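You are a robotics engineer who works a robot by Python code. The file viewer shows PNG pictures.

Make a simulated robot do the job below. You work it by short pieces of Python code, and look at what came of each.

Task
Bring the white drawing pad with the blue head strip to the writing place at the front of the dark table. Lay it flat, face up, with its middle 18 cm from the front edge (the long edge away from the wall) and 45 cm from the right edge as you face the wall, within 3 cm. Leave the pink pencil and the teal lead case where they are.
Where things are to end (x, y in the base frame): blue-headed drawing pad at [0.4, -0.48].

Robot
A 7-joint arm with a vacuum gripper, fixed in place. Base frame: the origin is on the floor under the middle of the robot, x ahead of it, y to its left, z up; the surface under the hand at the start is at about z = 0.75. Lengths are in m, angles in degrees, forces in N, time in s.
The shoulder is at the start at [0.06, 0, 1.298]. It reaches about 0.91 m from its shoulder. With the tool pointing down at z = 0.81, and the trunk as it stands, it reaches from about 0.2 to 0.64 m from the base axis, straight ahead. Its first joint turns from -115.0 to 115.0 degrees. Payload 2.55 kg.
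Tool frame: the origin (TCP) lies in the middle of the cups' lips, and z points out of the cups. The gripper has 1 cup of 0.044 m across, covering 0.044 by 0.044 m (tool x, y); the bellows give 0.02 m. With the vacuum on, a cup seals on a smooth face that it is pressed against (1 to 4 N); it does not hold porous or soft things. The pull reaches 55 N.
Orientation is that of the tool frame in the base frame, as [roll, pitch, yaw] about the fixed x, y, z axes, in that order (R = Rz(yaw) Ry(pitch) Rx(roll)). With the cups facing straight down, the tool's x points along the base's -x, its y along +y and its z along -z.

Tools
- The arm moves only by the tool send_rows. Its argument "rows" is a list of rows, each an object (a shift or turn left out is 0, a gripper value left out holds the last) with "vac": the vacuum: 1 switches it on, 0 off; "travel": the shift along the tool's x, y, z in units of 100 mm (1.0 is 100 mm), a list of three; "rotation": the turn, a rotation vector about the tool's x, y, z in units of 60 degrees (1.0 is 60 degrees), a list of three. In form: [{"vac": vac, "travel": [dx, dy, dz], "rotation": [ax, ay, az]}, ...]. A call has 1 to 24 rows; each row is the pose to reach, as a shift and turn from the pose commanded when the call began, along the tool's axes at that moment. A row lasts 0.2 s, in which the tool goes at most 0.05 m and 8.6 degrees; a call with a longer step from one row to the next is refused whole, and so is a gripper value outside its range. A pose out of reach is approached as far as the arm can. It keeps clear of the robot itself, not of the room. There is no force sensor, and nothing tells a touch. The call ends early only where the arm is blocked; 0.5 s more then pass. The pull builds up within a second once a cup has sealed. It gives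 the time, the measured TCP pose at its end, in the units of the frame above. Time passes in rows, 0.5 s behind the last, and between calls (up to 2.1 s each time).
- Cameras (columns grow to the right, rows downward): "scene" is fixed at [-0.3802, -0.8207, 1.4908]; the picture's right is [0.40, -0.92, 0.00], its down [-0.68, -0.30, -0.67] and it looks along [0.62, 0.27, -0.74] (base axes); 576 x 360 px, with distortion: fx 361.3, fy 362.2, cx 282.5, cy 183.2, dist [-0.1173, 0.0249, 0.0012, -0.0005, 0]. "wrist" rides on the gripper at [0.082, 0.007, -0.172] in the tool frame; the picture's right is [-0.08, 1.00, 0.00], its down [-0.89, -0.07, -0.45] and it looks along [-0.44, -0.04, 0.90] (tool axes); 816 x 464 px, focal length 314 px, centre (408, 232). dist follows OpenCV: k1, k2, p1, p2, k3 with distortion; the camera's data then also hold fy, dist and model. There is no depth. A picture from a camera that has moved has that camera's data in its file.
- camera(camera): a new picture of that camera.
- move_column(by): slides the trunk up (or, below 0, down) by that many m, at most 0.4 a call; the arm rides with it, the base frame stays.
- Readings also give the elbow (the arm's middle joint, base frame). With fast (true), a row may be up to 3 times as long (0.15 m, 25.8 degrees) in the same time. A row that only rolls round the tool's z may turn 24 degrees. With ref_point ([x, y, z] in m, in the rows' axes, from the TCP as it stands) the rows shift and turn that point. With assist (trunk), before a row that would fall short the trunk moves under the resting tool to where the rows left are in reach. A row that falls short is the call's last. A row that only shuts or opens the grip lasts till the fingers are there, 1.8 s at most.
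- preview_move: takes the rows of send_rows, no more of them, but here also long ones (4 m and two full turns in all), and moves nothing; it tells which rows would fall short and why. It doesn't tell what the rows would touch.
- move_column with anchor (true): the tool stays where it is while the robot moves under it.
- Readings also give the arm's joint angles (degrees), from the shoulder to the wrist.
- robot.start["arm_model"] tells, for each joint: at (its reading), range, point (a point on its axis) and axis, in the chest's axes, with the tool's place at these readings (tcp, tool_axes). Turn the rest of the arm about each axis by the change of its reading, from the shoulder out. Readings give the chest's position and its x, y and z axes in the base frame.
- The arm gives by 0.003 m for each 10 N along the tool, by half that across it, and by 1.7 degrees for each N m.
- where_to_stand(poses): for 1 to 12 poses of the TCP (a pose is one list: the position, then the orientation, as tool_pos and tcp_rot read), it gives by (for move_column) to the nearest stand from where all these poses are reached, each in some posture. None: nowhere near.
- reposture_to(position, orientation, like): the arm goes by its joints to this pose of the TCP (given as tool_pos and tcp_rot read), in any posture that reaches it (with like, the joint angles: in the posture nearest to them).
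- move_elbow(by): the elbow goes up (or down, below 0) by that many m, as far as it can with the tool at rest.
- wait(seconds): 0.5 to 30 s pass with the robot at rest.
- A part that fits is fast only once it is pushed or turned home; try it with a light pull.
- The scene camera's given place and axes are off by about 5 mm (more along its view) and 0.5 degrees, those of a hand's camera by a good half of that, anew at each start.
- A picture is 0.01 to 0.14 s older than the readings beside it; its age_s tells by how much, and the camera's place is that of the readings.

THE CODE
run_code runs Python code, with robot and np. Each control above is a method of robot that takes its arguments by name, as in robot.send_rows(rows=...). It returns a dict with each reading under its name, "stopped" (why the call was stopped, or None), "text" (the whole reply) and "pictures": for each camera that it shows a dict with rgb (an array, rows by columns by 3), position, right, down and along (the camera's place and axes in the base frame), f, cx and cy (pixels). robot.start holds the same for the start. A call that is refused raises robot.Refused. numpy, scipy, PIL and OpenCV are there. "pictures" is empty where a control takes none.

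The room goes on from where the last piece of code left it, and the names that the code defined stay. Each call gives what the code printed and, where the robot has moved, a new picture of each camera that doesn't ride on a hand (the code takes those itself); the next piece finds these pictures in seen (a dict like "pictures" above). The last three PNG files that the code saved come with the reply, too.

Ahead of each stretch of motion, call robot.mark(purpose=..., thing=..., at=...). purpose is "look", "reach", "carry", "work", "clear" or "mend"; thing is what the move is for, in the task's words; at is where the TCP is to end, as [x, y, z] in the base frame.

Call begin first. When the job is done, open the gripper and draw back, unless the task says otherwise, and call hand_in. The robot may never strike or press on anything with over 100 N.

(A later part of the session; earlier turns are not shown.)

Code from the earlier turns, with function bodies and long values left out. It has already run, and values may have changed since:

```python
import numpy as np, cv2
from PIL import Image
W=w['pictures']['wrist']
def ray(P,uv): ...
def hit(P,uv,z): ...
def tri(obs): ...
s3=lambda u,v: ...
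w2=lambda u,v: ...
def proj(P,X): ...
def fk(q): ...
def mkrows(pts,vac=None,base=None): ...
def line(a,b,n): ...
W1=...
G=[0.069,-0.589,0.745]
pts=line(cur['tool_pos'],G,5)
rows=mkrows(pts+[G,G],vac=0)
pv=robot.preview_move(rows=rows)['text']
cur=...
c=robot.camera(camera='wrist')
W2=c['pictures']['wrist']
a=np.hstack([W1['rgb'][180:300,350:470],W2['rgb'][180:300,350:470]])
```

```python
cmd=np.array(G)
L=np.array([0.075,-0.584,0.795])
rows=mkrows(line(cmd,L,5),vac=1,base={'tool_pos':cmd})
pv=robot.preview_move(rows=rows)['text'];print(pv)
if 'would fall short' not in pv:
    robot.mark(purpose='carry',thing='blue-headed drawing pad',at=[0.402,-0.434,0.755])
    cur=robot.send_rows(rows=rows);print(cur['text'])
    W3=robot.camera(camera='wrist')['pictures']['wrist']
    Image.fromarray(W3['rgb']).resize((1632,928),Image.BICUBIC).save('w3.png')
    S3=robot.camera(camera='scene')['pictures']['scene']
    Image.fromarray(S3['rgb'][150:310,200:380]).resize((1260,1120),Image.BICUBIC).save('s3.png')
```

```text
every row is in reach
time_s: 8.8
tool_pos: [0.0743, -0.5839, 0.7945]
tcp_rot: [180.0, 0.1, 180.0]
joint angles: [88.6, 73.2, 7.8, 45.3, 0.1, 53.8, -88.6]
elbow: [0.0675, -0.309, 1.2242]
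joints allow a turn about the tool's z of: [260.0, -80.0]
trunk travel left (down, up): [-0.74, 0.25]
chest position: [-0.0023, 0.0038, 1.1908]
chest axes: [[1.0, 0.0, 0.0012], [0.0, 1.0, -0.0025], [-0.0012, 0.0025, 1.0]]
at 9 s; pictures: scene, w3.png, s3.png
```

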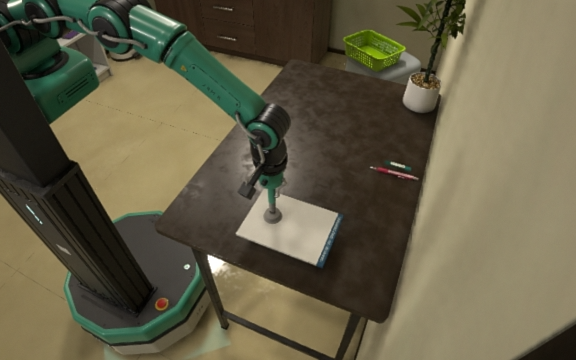

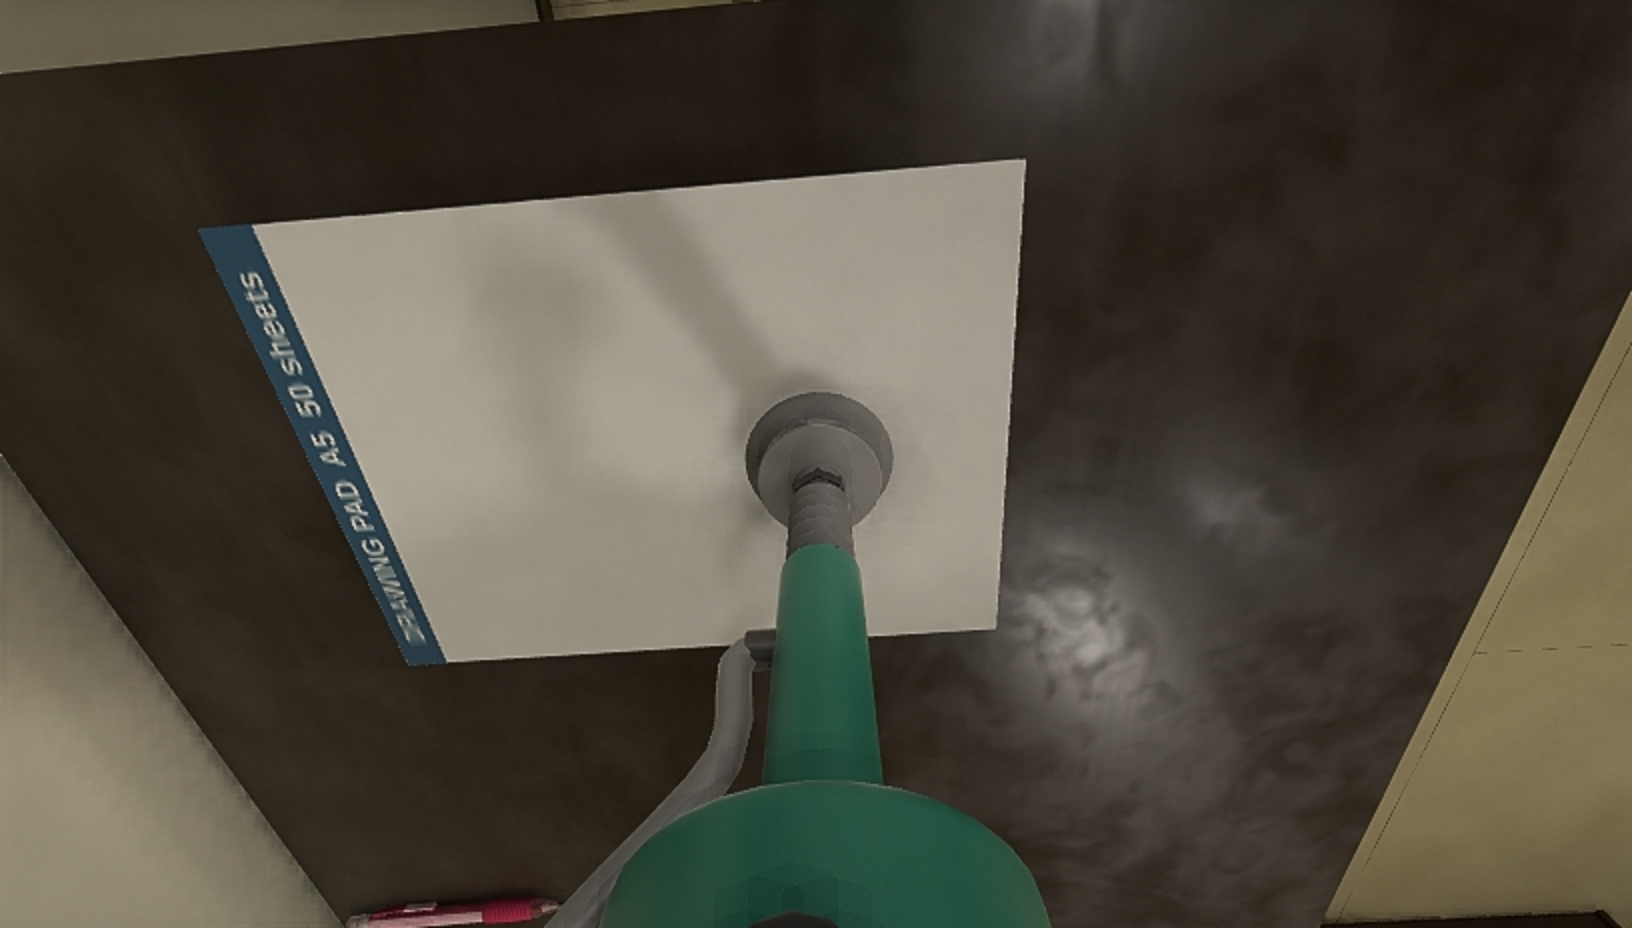

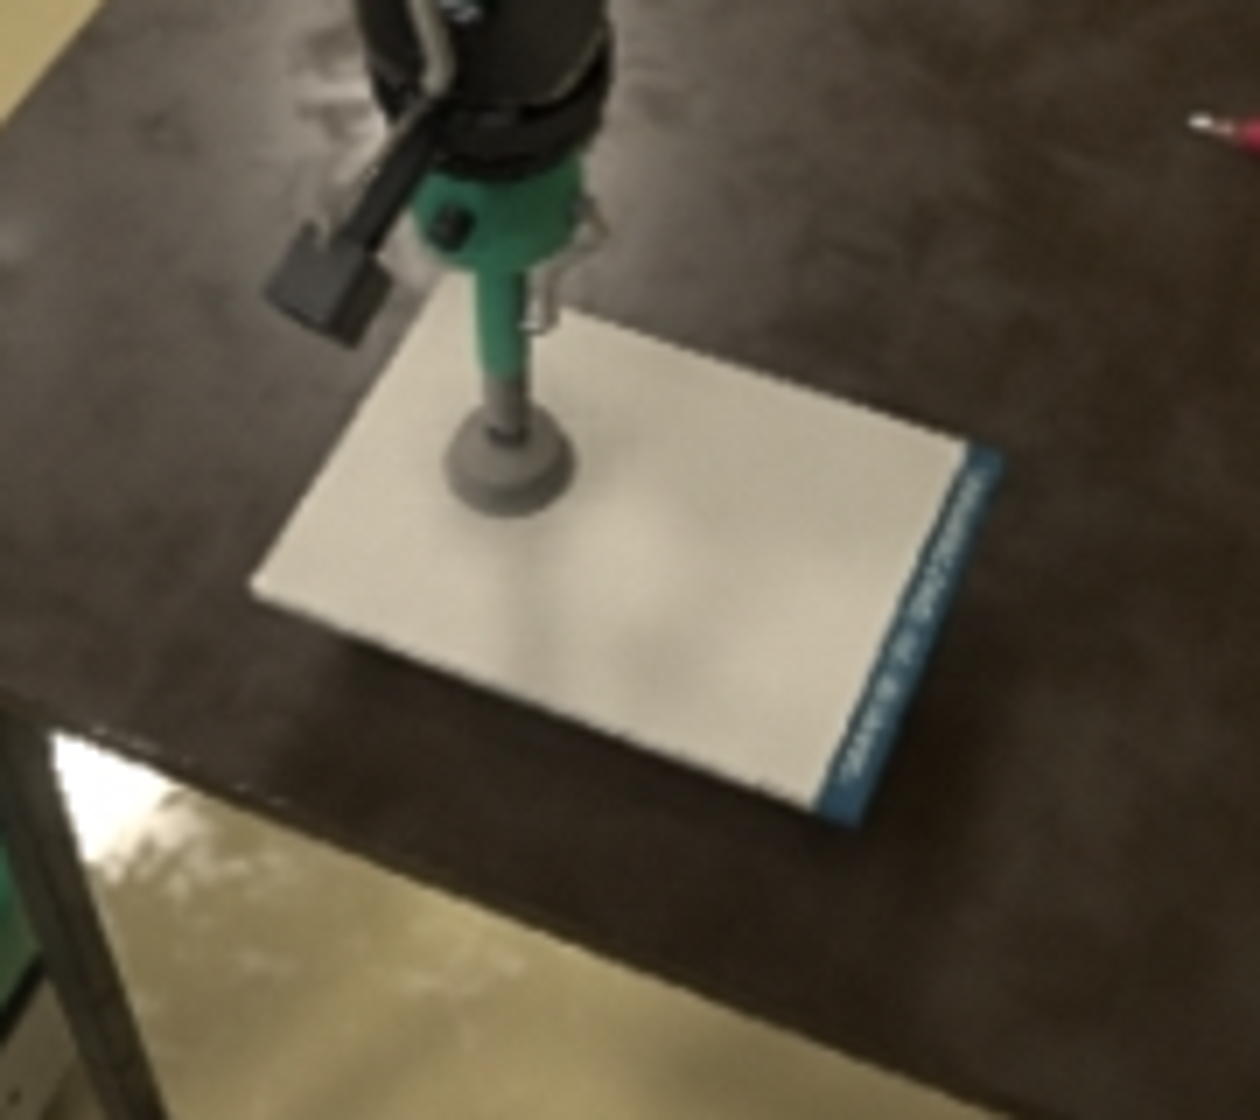

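```python
cmd=L.copy()
T=np.array([0.402,-0.434,0.7528])
N=19
ease=lambda t:(1-np.cos(np.pi*np.clip(t,0,1)))/2
pts=[]
for i in range(1,N+1):
    p=cmd+(T-cmd)*ease(i/15)
    p[2]=cmd[2]+(T[2]-cmd[2])*ease((i-11)/8)
    pts.append(p)
rows=mkrows(pts,vac=1,base={'tool_pos':cmd})
pv=robot.preview_move(rows=rows)['text'];print(pv)
if 'would fall short' not in pv:
    robot.mark(purpose='carry',thing='blue-headed drawing pad',at=list(map(float,T)))
    cur=robot.send_rows(rows=rows);print(cur['text'])
    W4=robot.camera(camera='wrist')['pictures']['wrist']
    Image.fromarray(W4['rgb']).resize((1632,928),Image.BICUBIC).save('w4.png')
    S4=robot.camera(camera='scene')['pictures']['scene']
    Image.fromarray(S4['rgb'][70:220,220:430]).resize((1470,1050),Image.BICUBIC).save('s4.png')
```

```text
every row is in reach
time_s: 12.8
tool_pos: [0.4012, -0.4328, 0.7563]
tcp_rot: [180.0, 0.1, 180.0]
joint angles: [51.8, 69.9, 13.8, 51.6, 0.1, 44.8, -51.8]
elbow: [0.2473, -0.2419, 1.2245]
joints allow a turn about the tool's z of: [220.0, -120.0]
trunk travel left (down, up): [-0.74, 0.25]
chest position: [-0.0023, 0.0039, 1.1903]
chest axes: [[1.0, 0.0001, 0.0024], [-0.0001, 1.0, -0.0027], [-0.0024, 0.0027, 1.0]]
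at 13 s; pictures: scene, w4.png, s4.png
```

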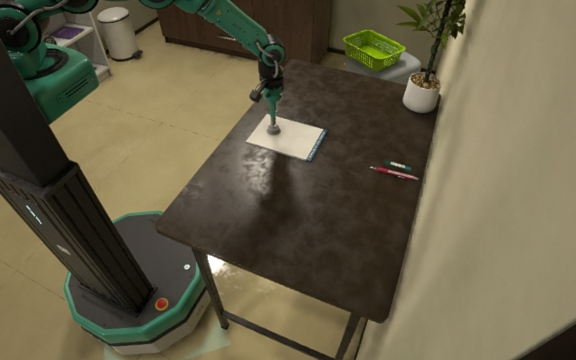

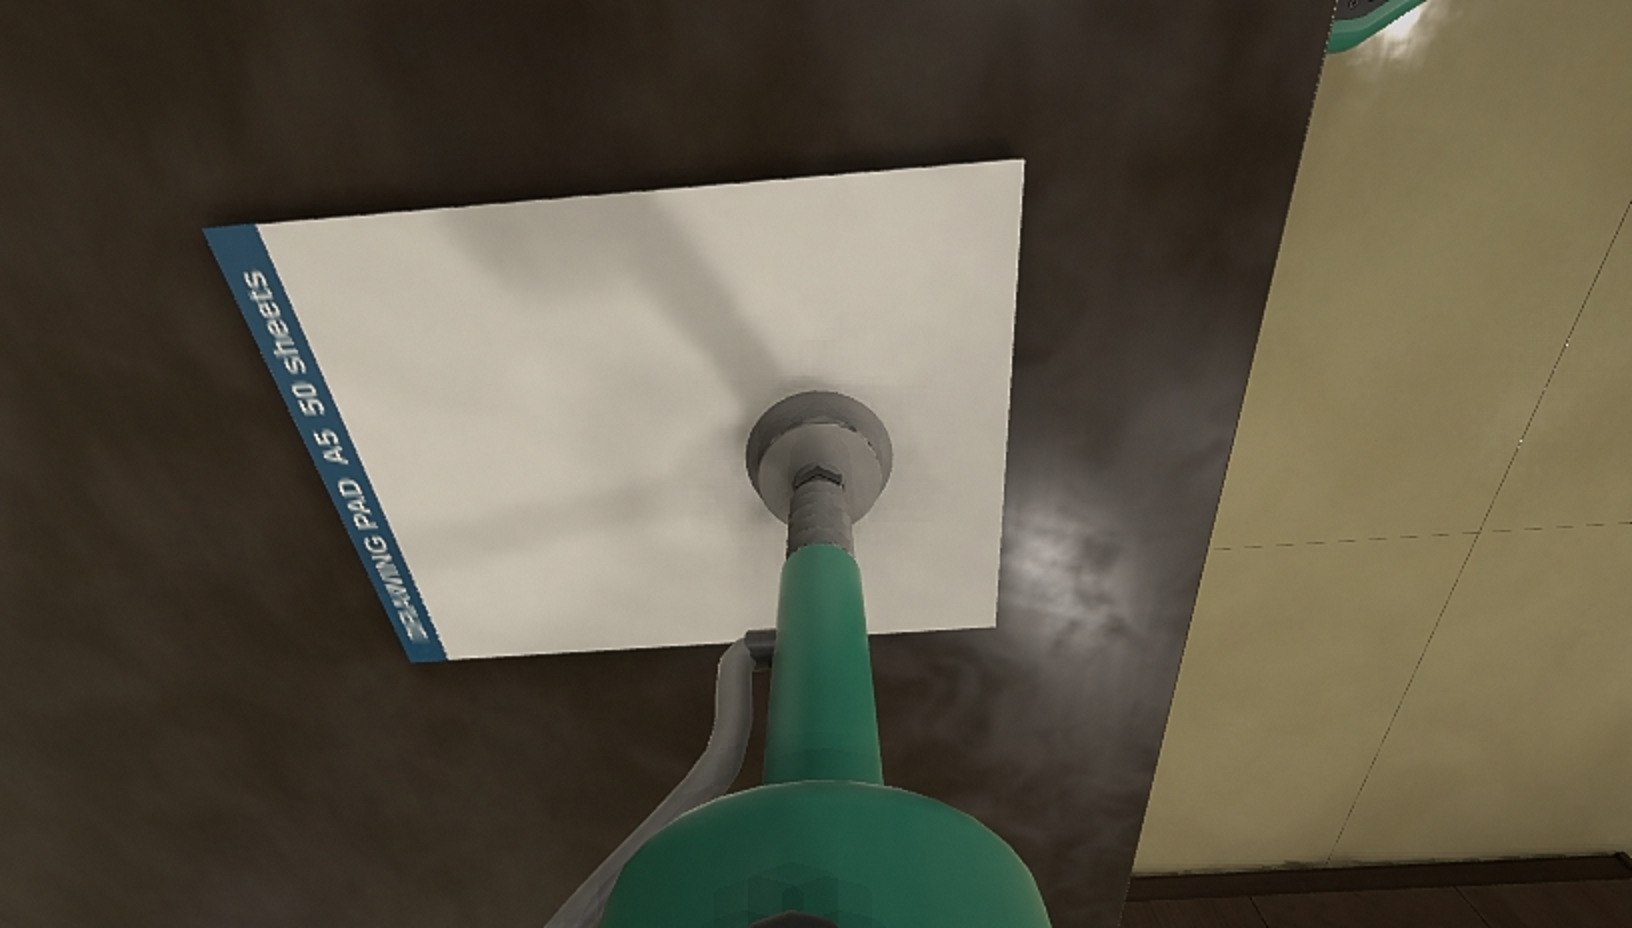

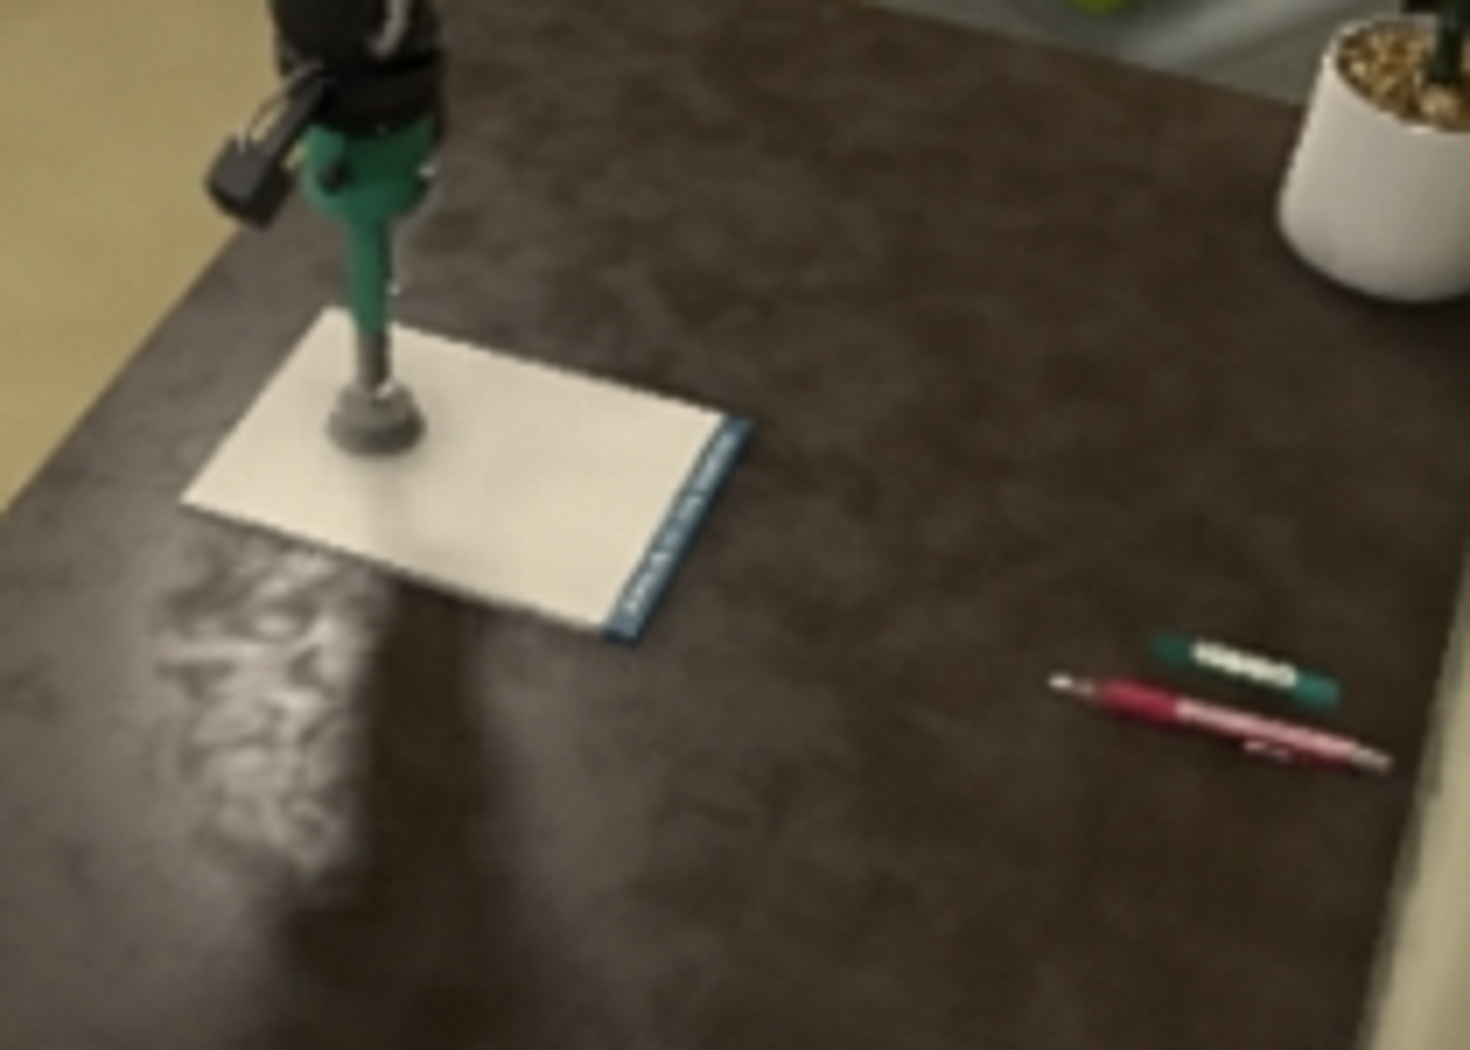

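```python
W5=robot.camera(camera='wrist')['pictures']['wrist']
print(W2['position'],W3['position'],W4['position'],W5['position'])
Image.fromarray(W5['rgb']).resize((1632,928),Image.BICUBIC).save('w5.png')
for z in (0.755,0.757):
    cc=np.array([hit(W4,w2(*p),z) for p in [(995,627),(412,662),(202,229),(1025,158)]])
    print(z,cc,cc.mean(0),[round(np.linalg.norm(cc[i]-cc[(i+1)%4]),4) for i in range(4)])
print('front',[hit(W4,w2(*p),.749) for p in [(1326,55),(1213,549),(1132,875)]])
```

```text
[-0.0114 -0.5799  0.9254] [-0.007  -0.5783  0.9667] [ 0.3202 -0.4267  0.9276] [ 0.3202 -0.4267  0.9276]
0.755 [[ 0.4752 -0.3757  0.755 ]
 [ 0.4744 -0.5868  0.755 ]
 [ 0.3254 -0.5863  0.755 ]
 [ 0.3259 -0.3752  0.755 ]] [ 0.4002 -0.481   0.755 ] [np.float64(0.2111), np.float64(0.149), np.float64(0.2111), np.float64(0.1493)]
0.757 [[ 0.4734 -0.3763  0.757 ]
 [ 0.4726 -0.5849  0.757 ]
 [ 0.3253 -0.5845  0.757 ]
 [ 0.3258 -0.3758  0.757 ]] [ 0.3993 -0.4804  0.757 ] [np.float64(0.2086), np.float64(0.1473), np.float64(0.2087), np.float64(0.1476)]
front [array([ 0.3094, -0.3028,  0.749 ]), array([ 0.4522, -0.3013,  0.749 ]), array([ 0.6376, -0.3024,  0.749 ])]
at 13 s; pictures: w5.png
```

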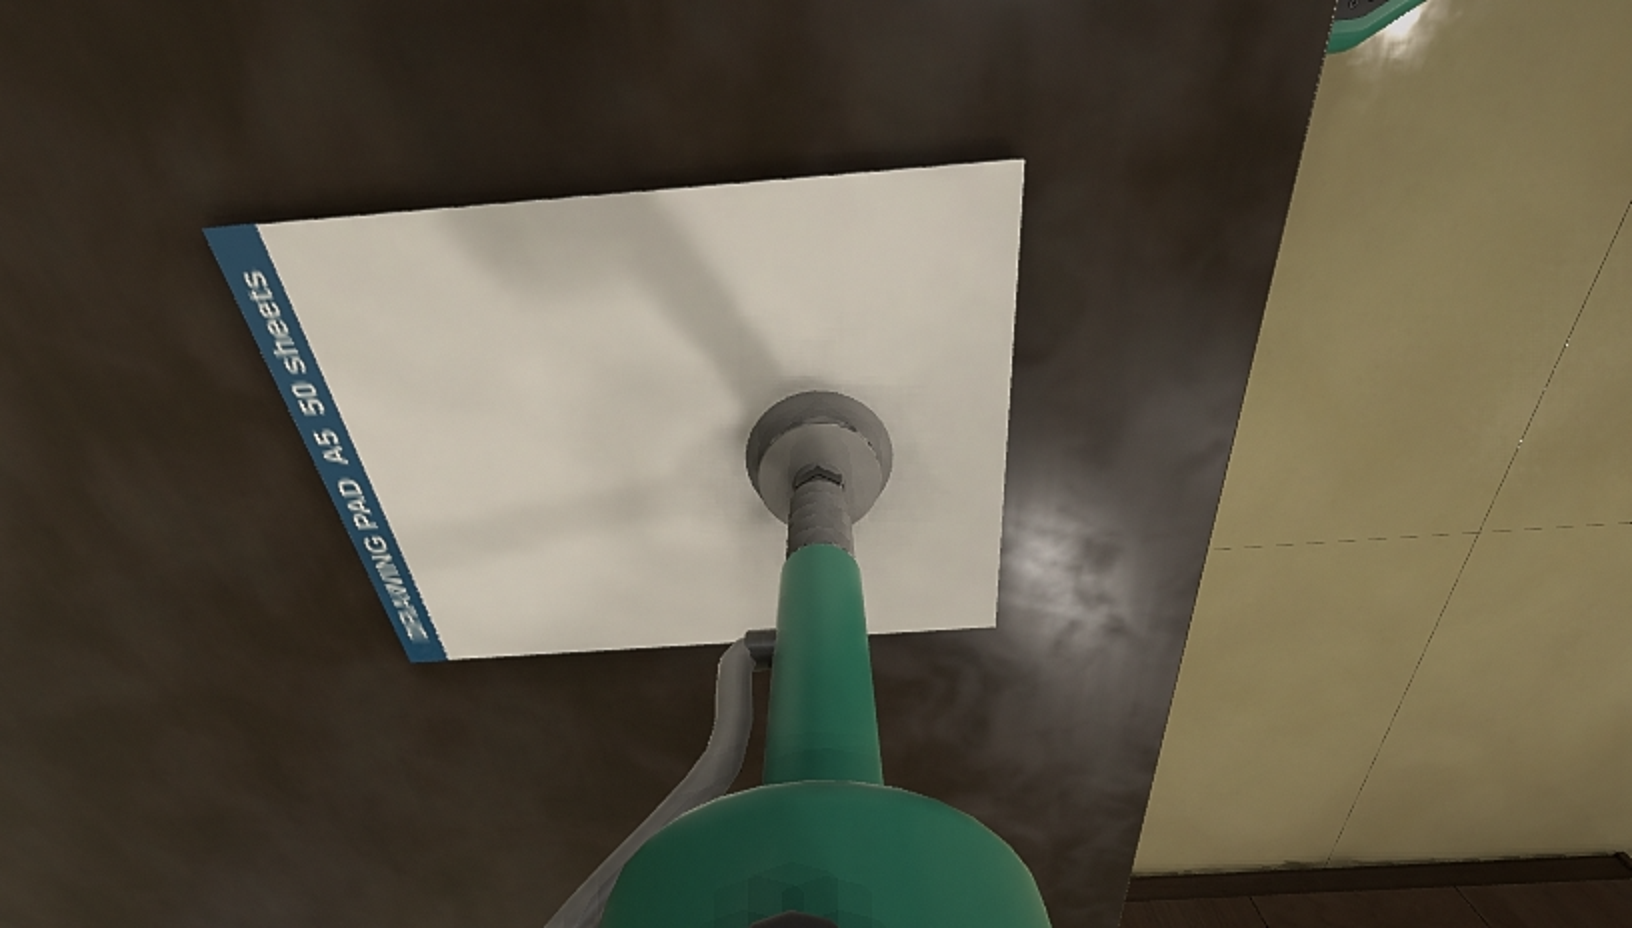

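```python
cmd=T.copy()
U=np.array([0.395,-0.425,0.88])
up=line(cmd,U,7)
for p in up:
    k=max(0,(p[2]-0.78)/(U[2]-0.78));p[:2]=cmd[:2]+(U[:2]-cmd[:2])*k
rows=mkrows([cmd,cmd+[0,0,0.001],cmd+[0,0,0.002]]+up,vac=0,base={'tool_pos':cmd})
pv=robot.preview_move(rows=rows)['text'];print(pv)
if 'would fall short' not in pv:
    robot.mark(purpose='clear',thing='blue-headed drawing pad',at=list(map(float,U)))
    cur=robot.send_rows(rows=rows);print(cur['text'])
    W6=robot.camera(camera='wrist')['pictures']['wrist']
    Image.fromarray(W6['rgb']).resize((1632,928),Image.BICUBIC).save('w6.png')
    S6=robot.camera(camera='scene')['pictures']['scene']
    Image.fromarray(S6['rgb']).resize((1728,1080),Image.BICUBIC).save('s6.png')
```

```text
every row is in reach
time_s: 16.2
tool_pos: [0.3951, -0.4234, 0.8808]
tcp_rot: [180.0, 0.0, 180.0]
joint angles: [51.7, 48.5, 15.5, 66.2, 0.1, 49.8, -51.7]
elbow: [0.2318, -0.2157, 1.3327]
joints allow a turn about the tool's z of: [220.0, -120.0]
trunk travel left (down, up): [-0.74, 0.25]
chest position: [0.0013, -0.0011, 1.1901]
chest axes: [[1.0, 0.0, -0.0007], [0.0, 1.0, 0.0007], [0.0007, -0.0007, 1.0]]
at 16 s; pictures: scene, w6.png, s6.png
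```

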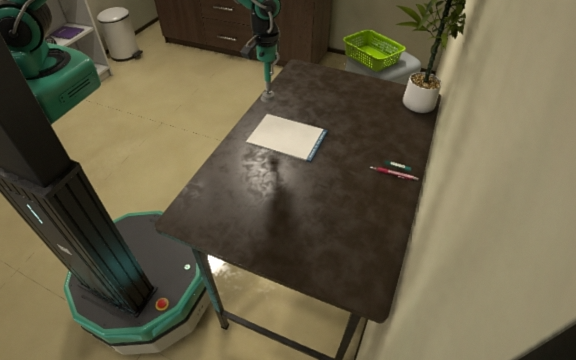

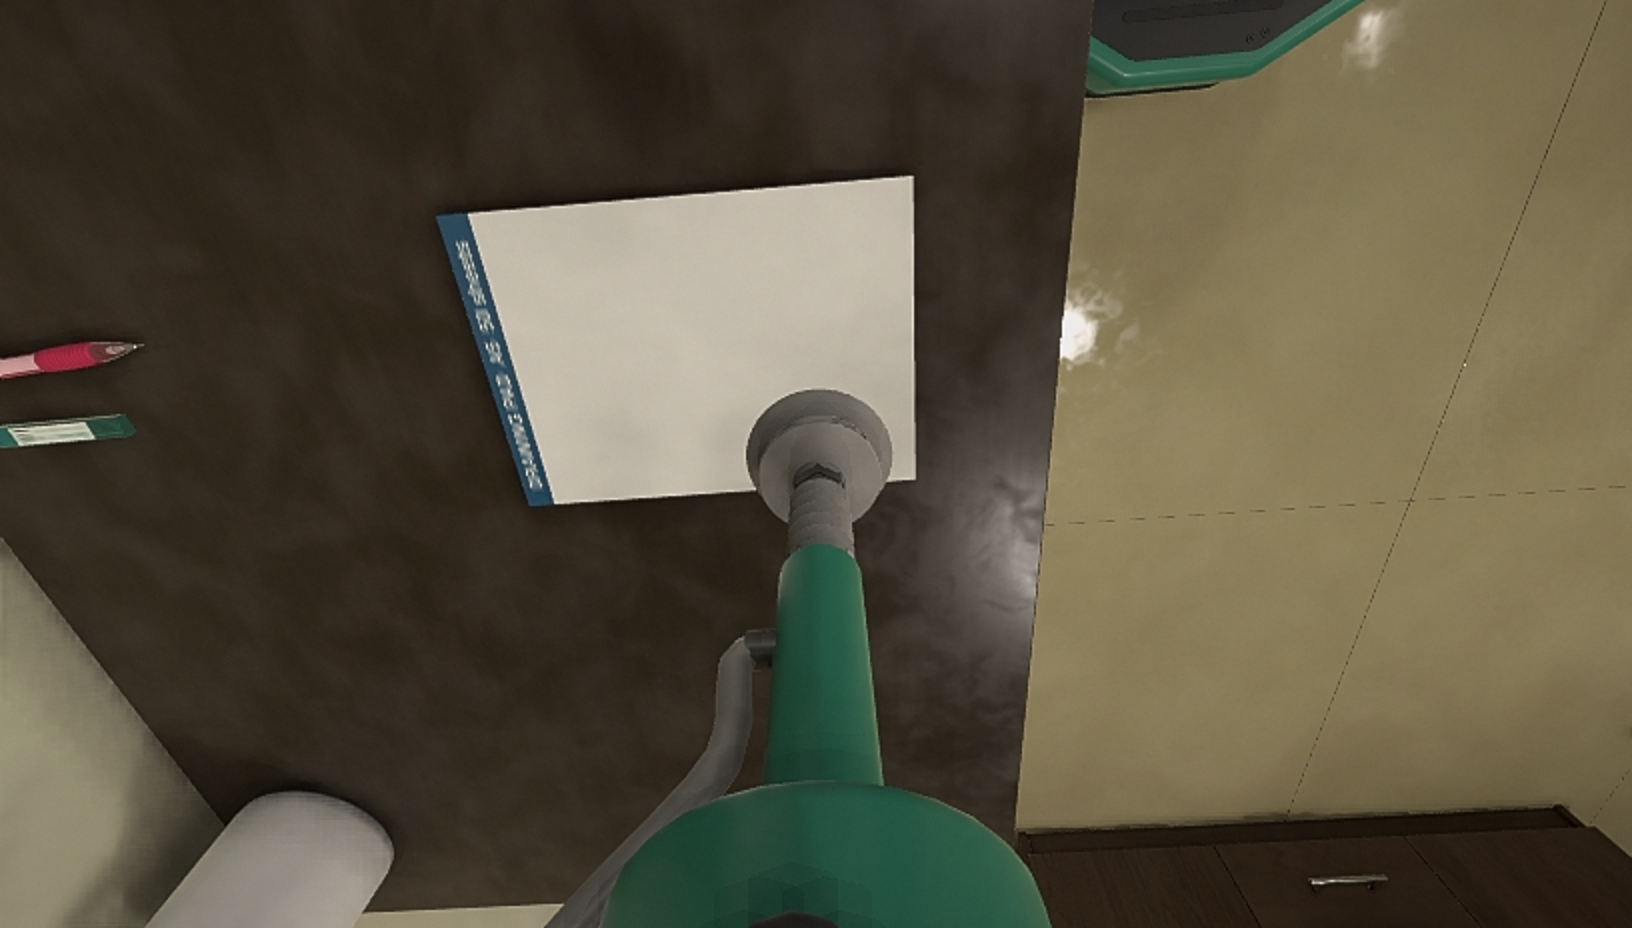

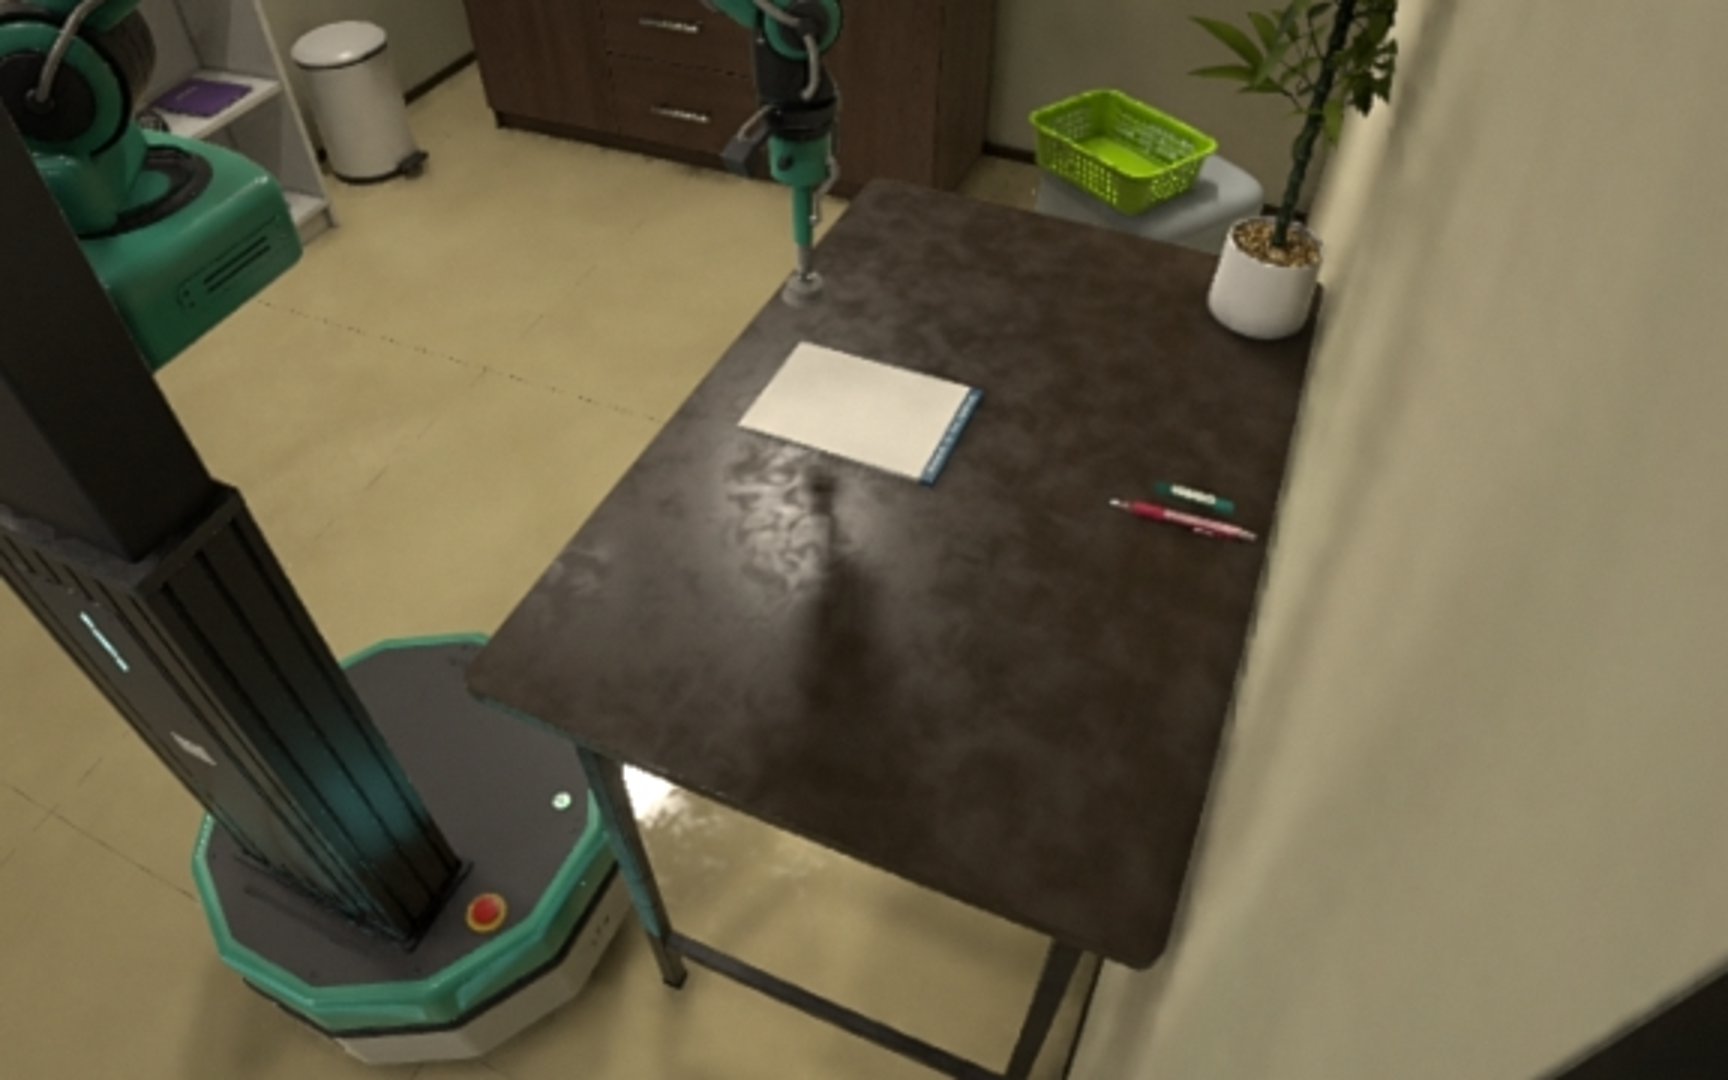

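```python
cc=np.array([hit(W6,w2(*p),.755) for p in [(915,479),(529,506),(436,215),(913,176)]]);m=cc.mean(0)
fr=np.mean([hit(W6,w2(*p),.748)[1] for p in [(1086,97),(1045,524),(1016,828)]])
print(m,[round(np.linalg.norm(cc[i]-cc[(i+1)%4]),4) for i in range(4)],'from front',fr-m[1],'from right',m[0]+0.0465)
print('pencil tip',hit(W6,w2(144,346),.752))
```

```text
[ 0.4001 -0.4816  0.755 ] [np.float64(0.2105), np.float64(0.1487), np.float64(0.21), np.float64(0.1478)] from front 0.17915007041884362 from right 0.44656160005557693
pencil tip [ 0.3722 -0.7504  0.752 ]
at 16 s; pictures: none, as the robot has not moved
```

Request:
hand_in()

```text
Handed in.
```

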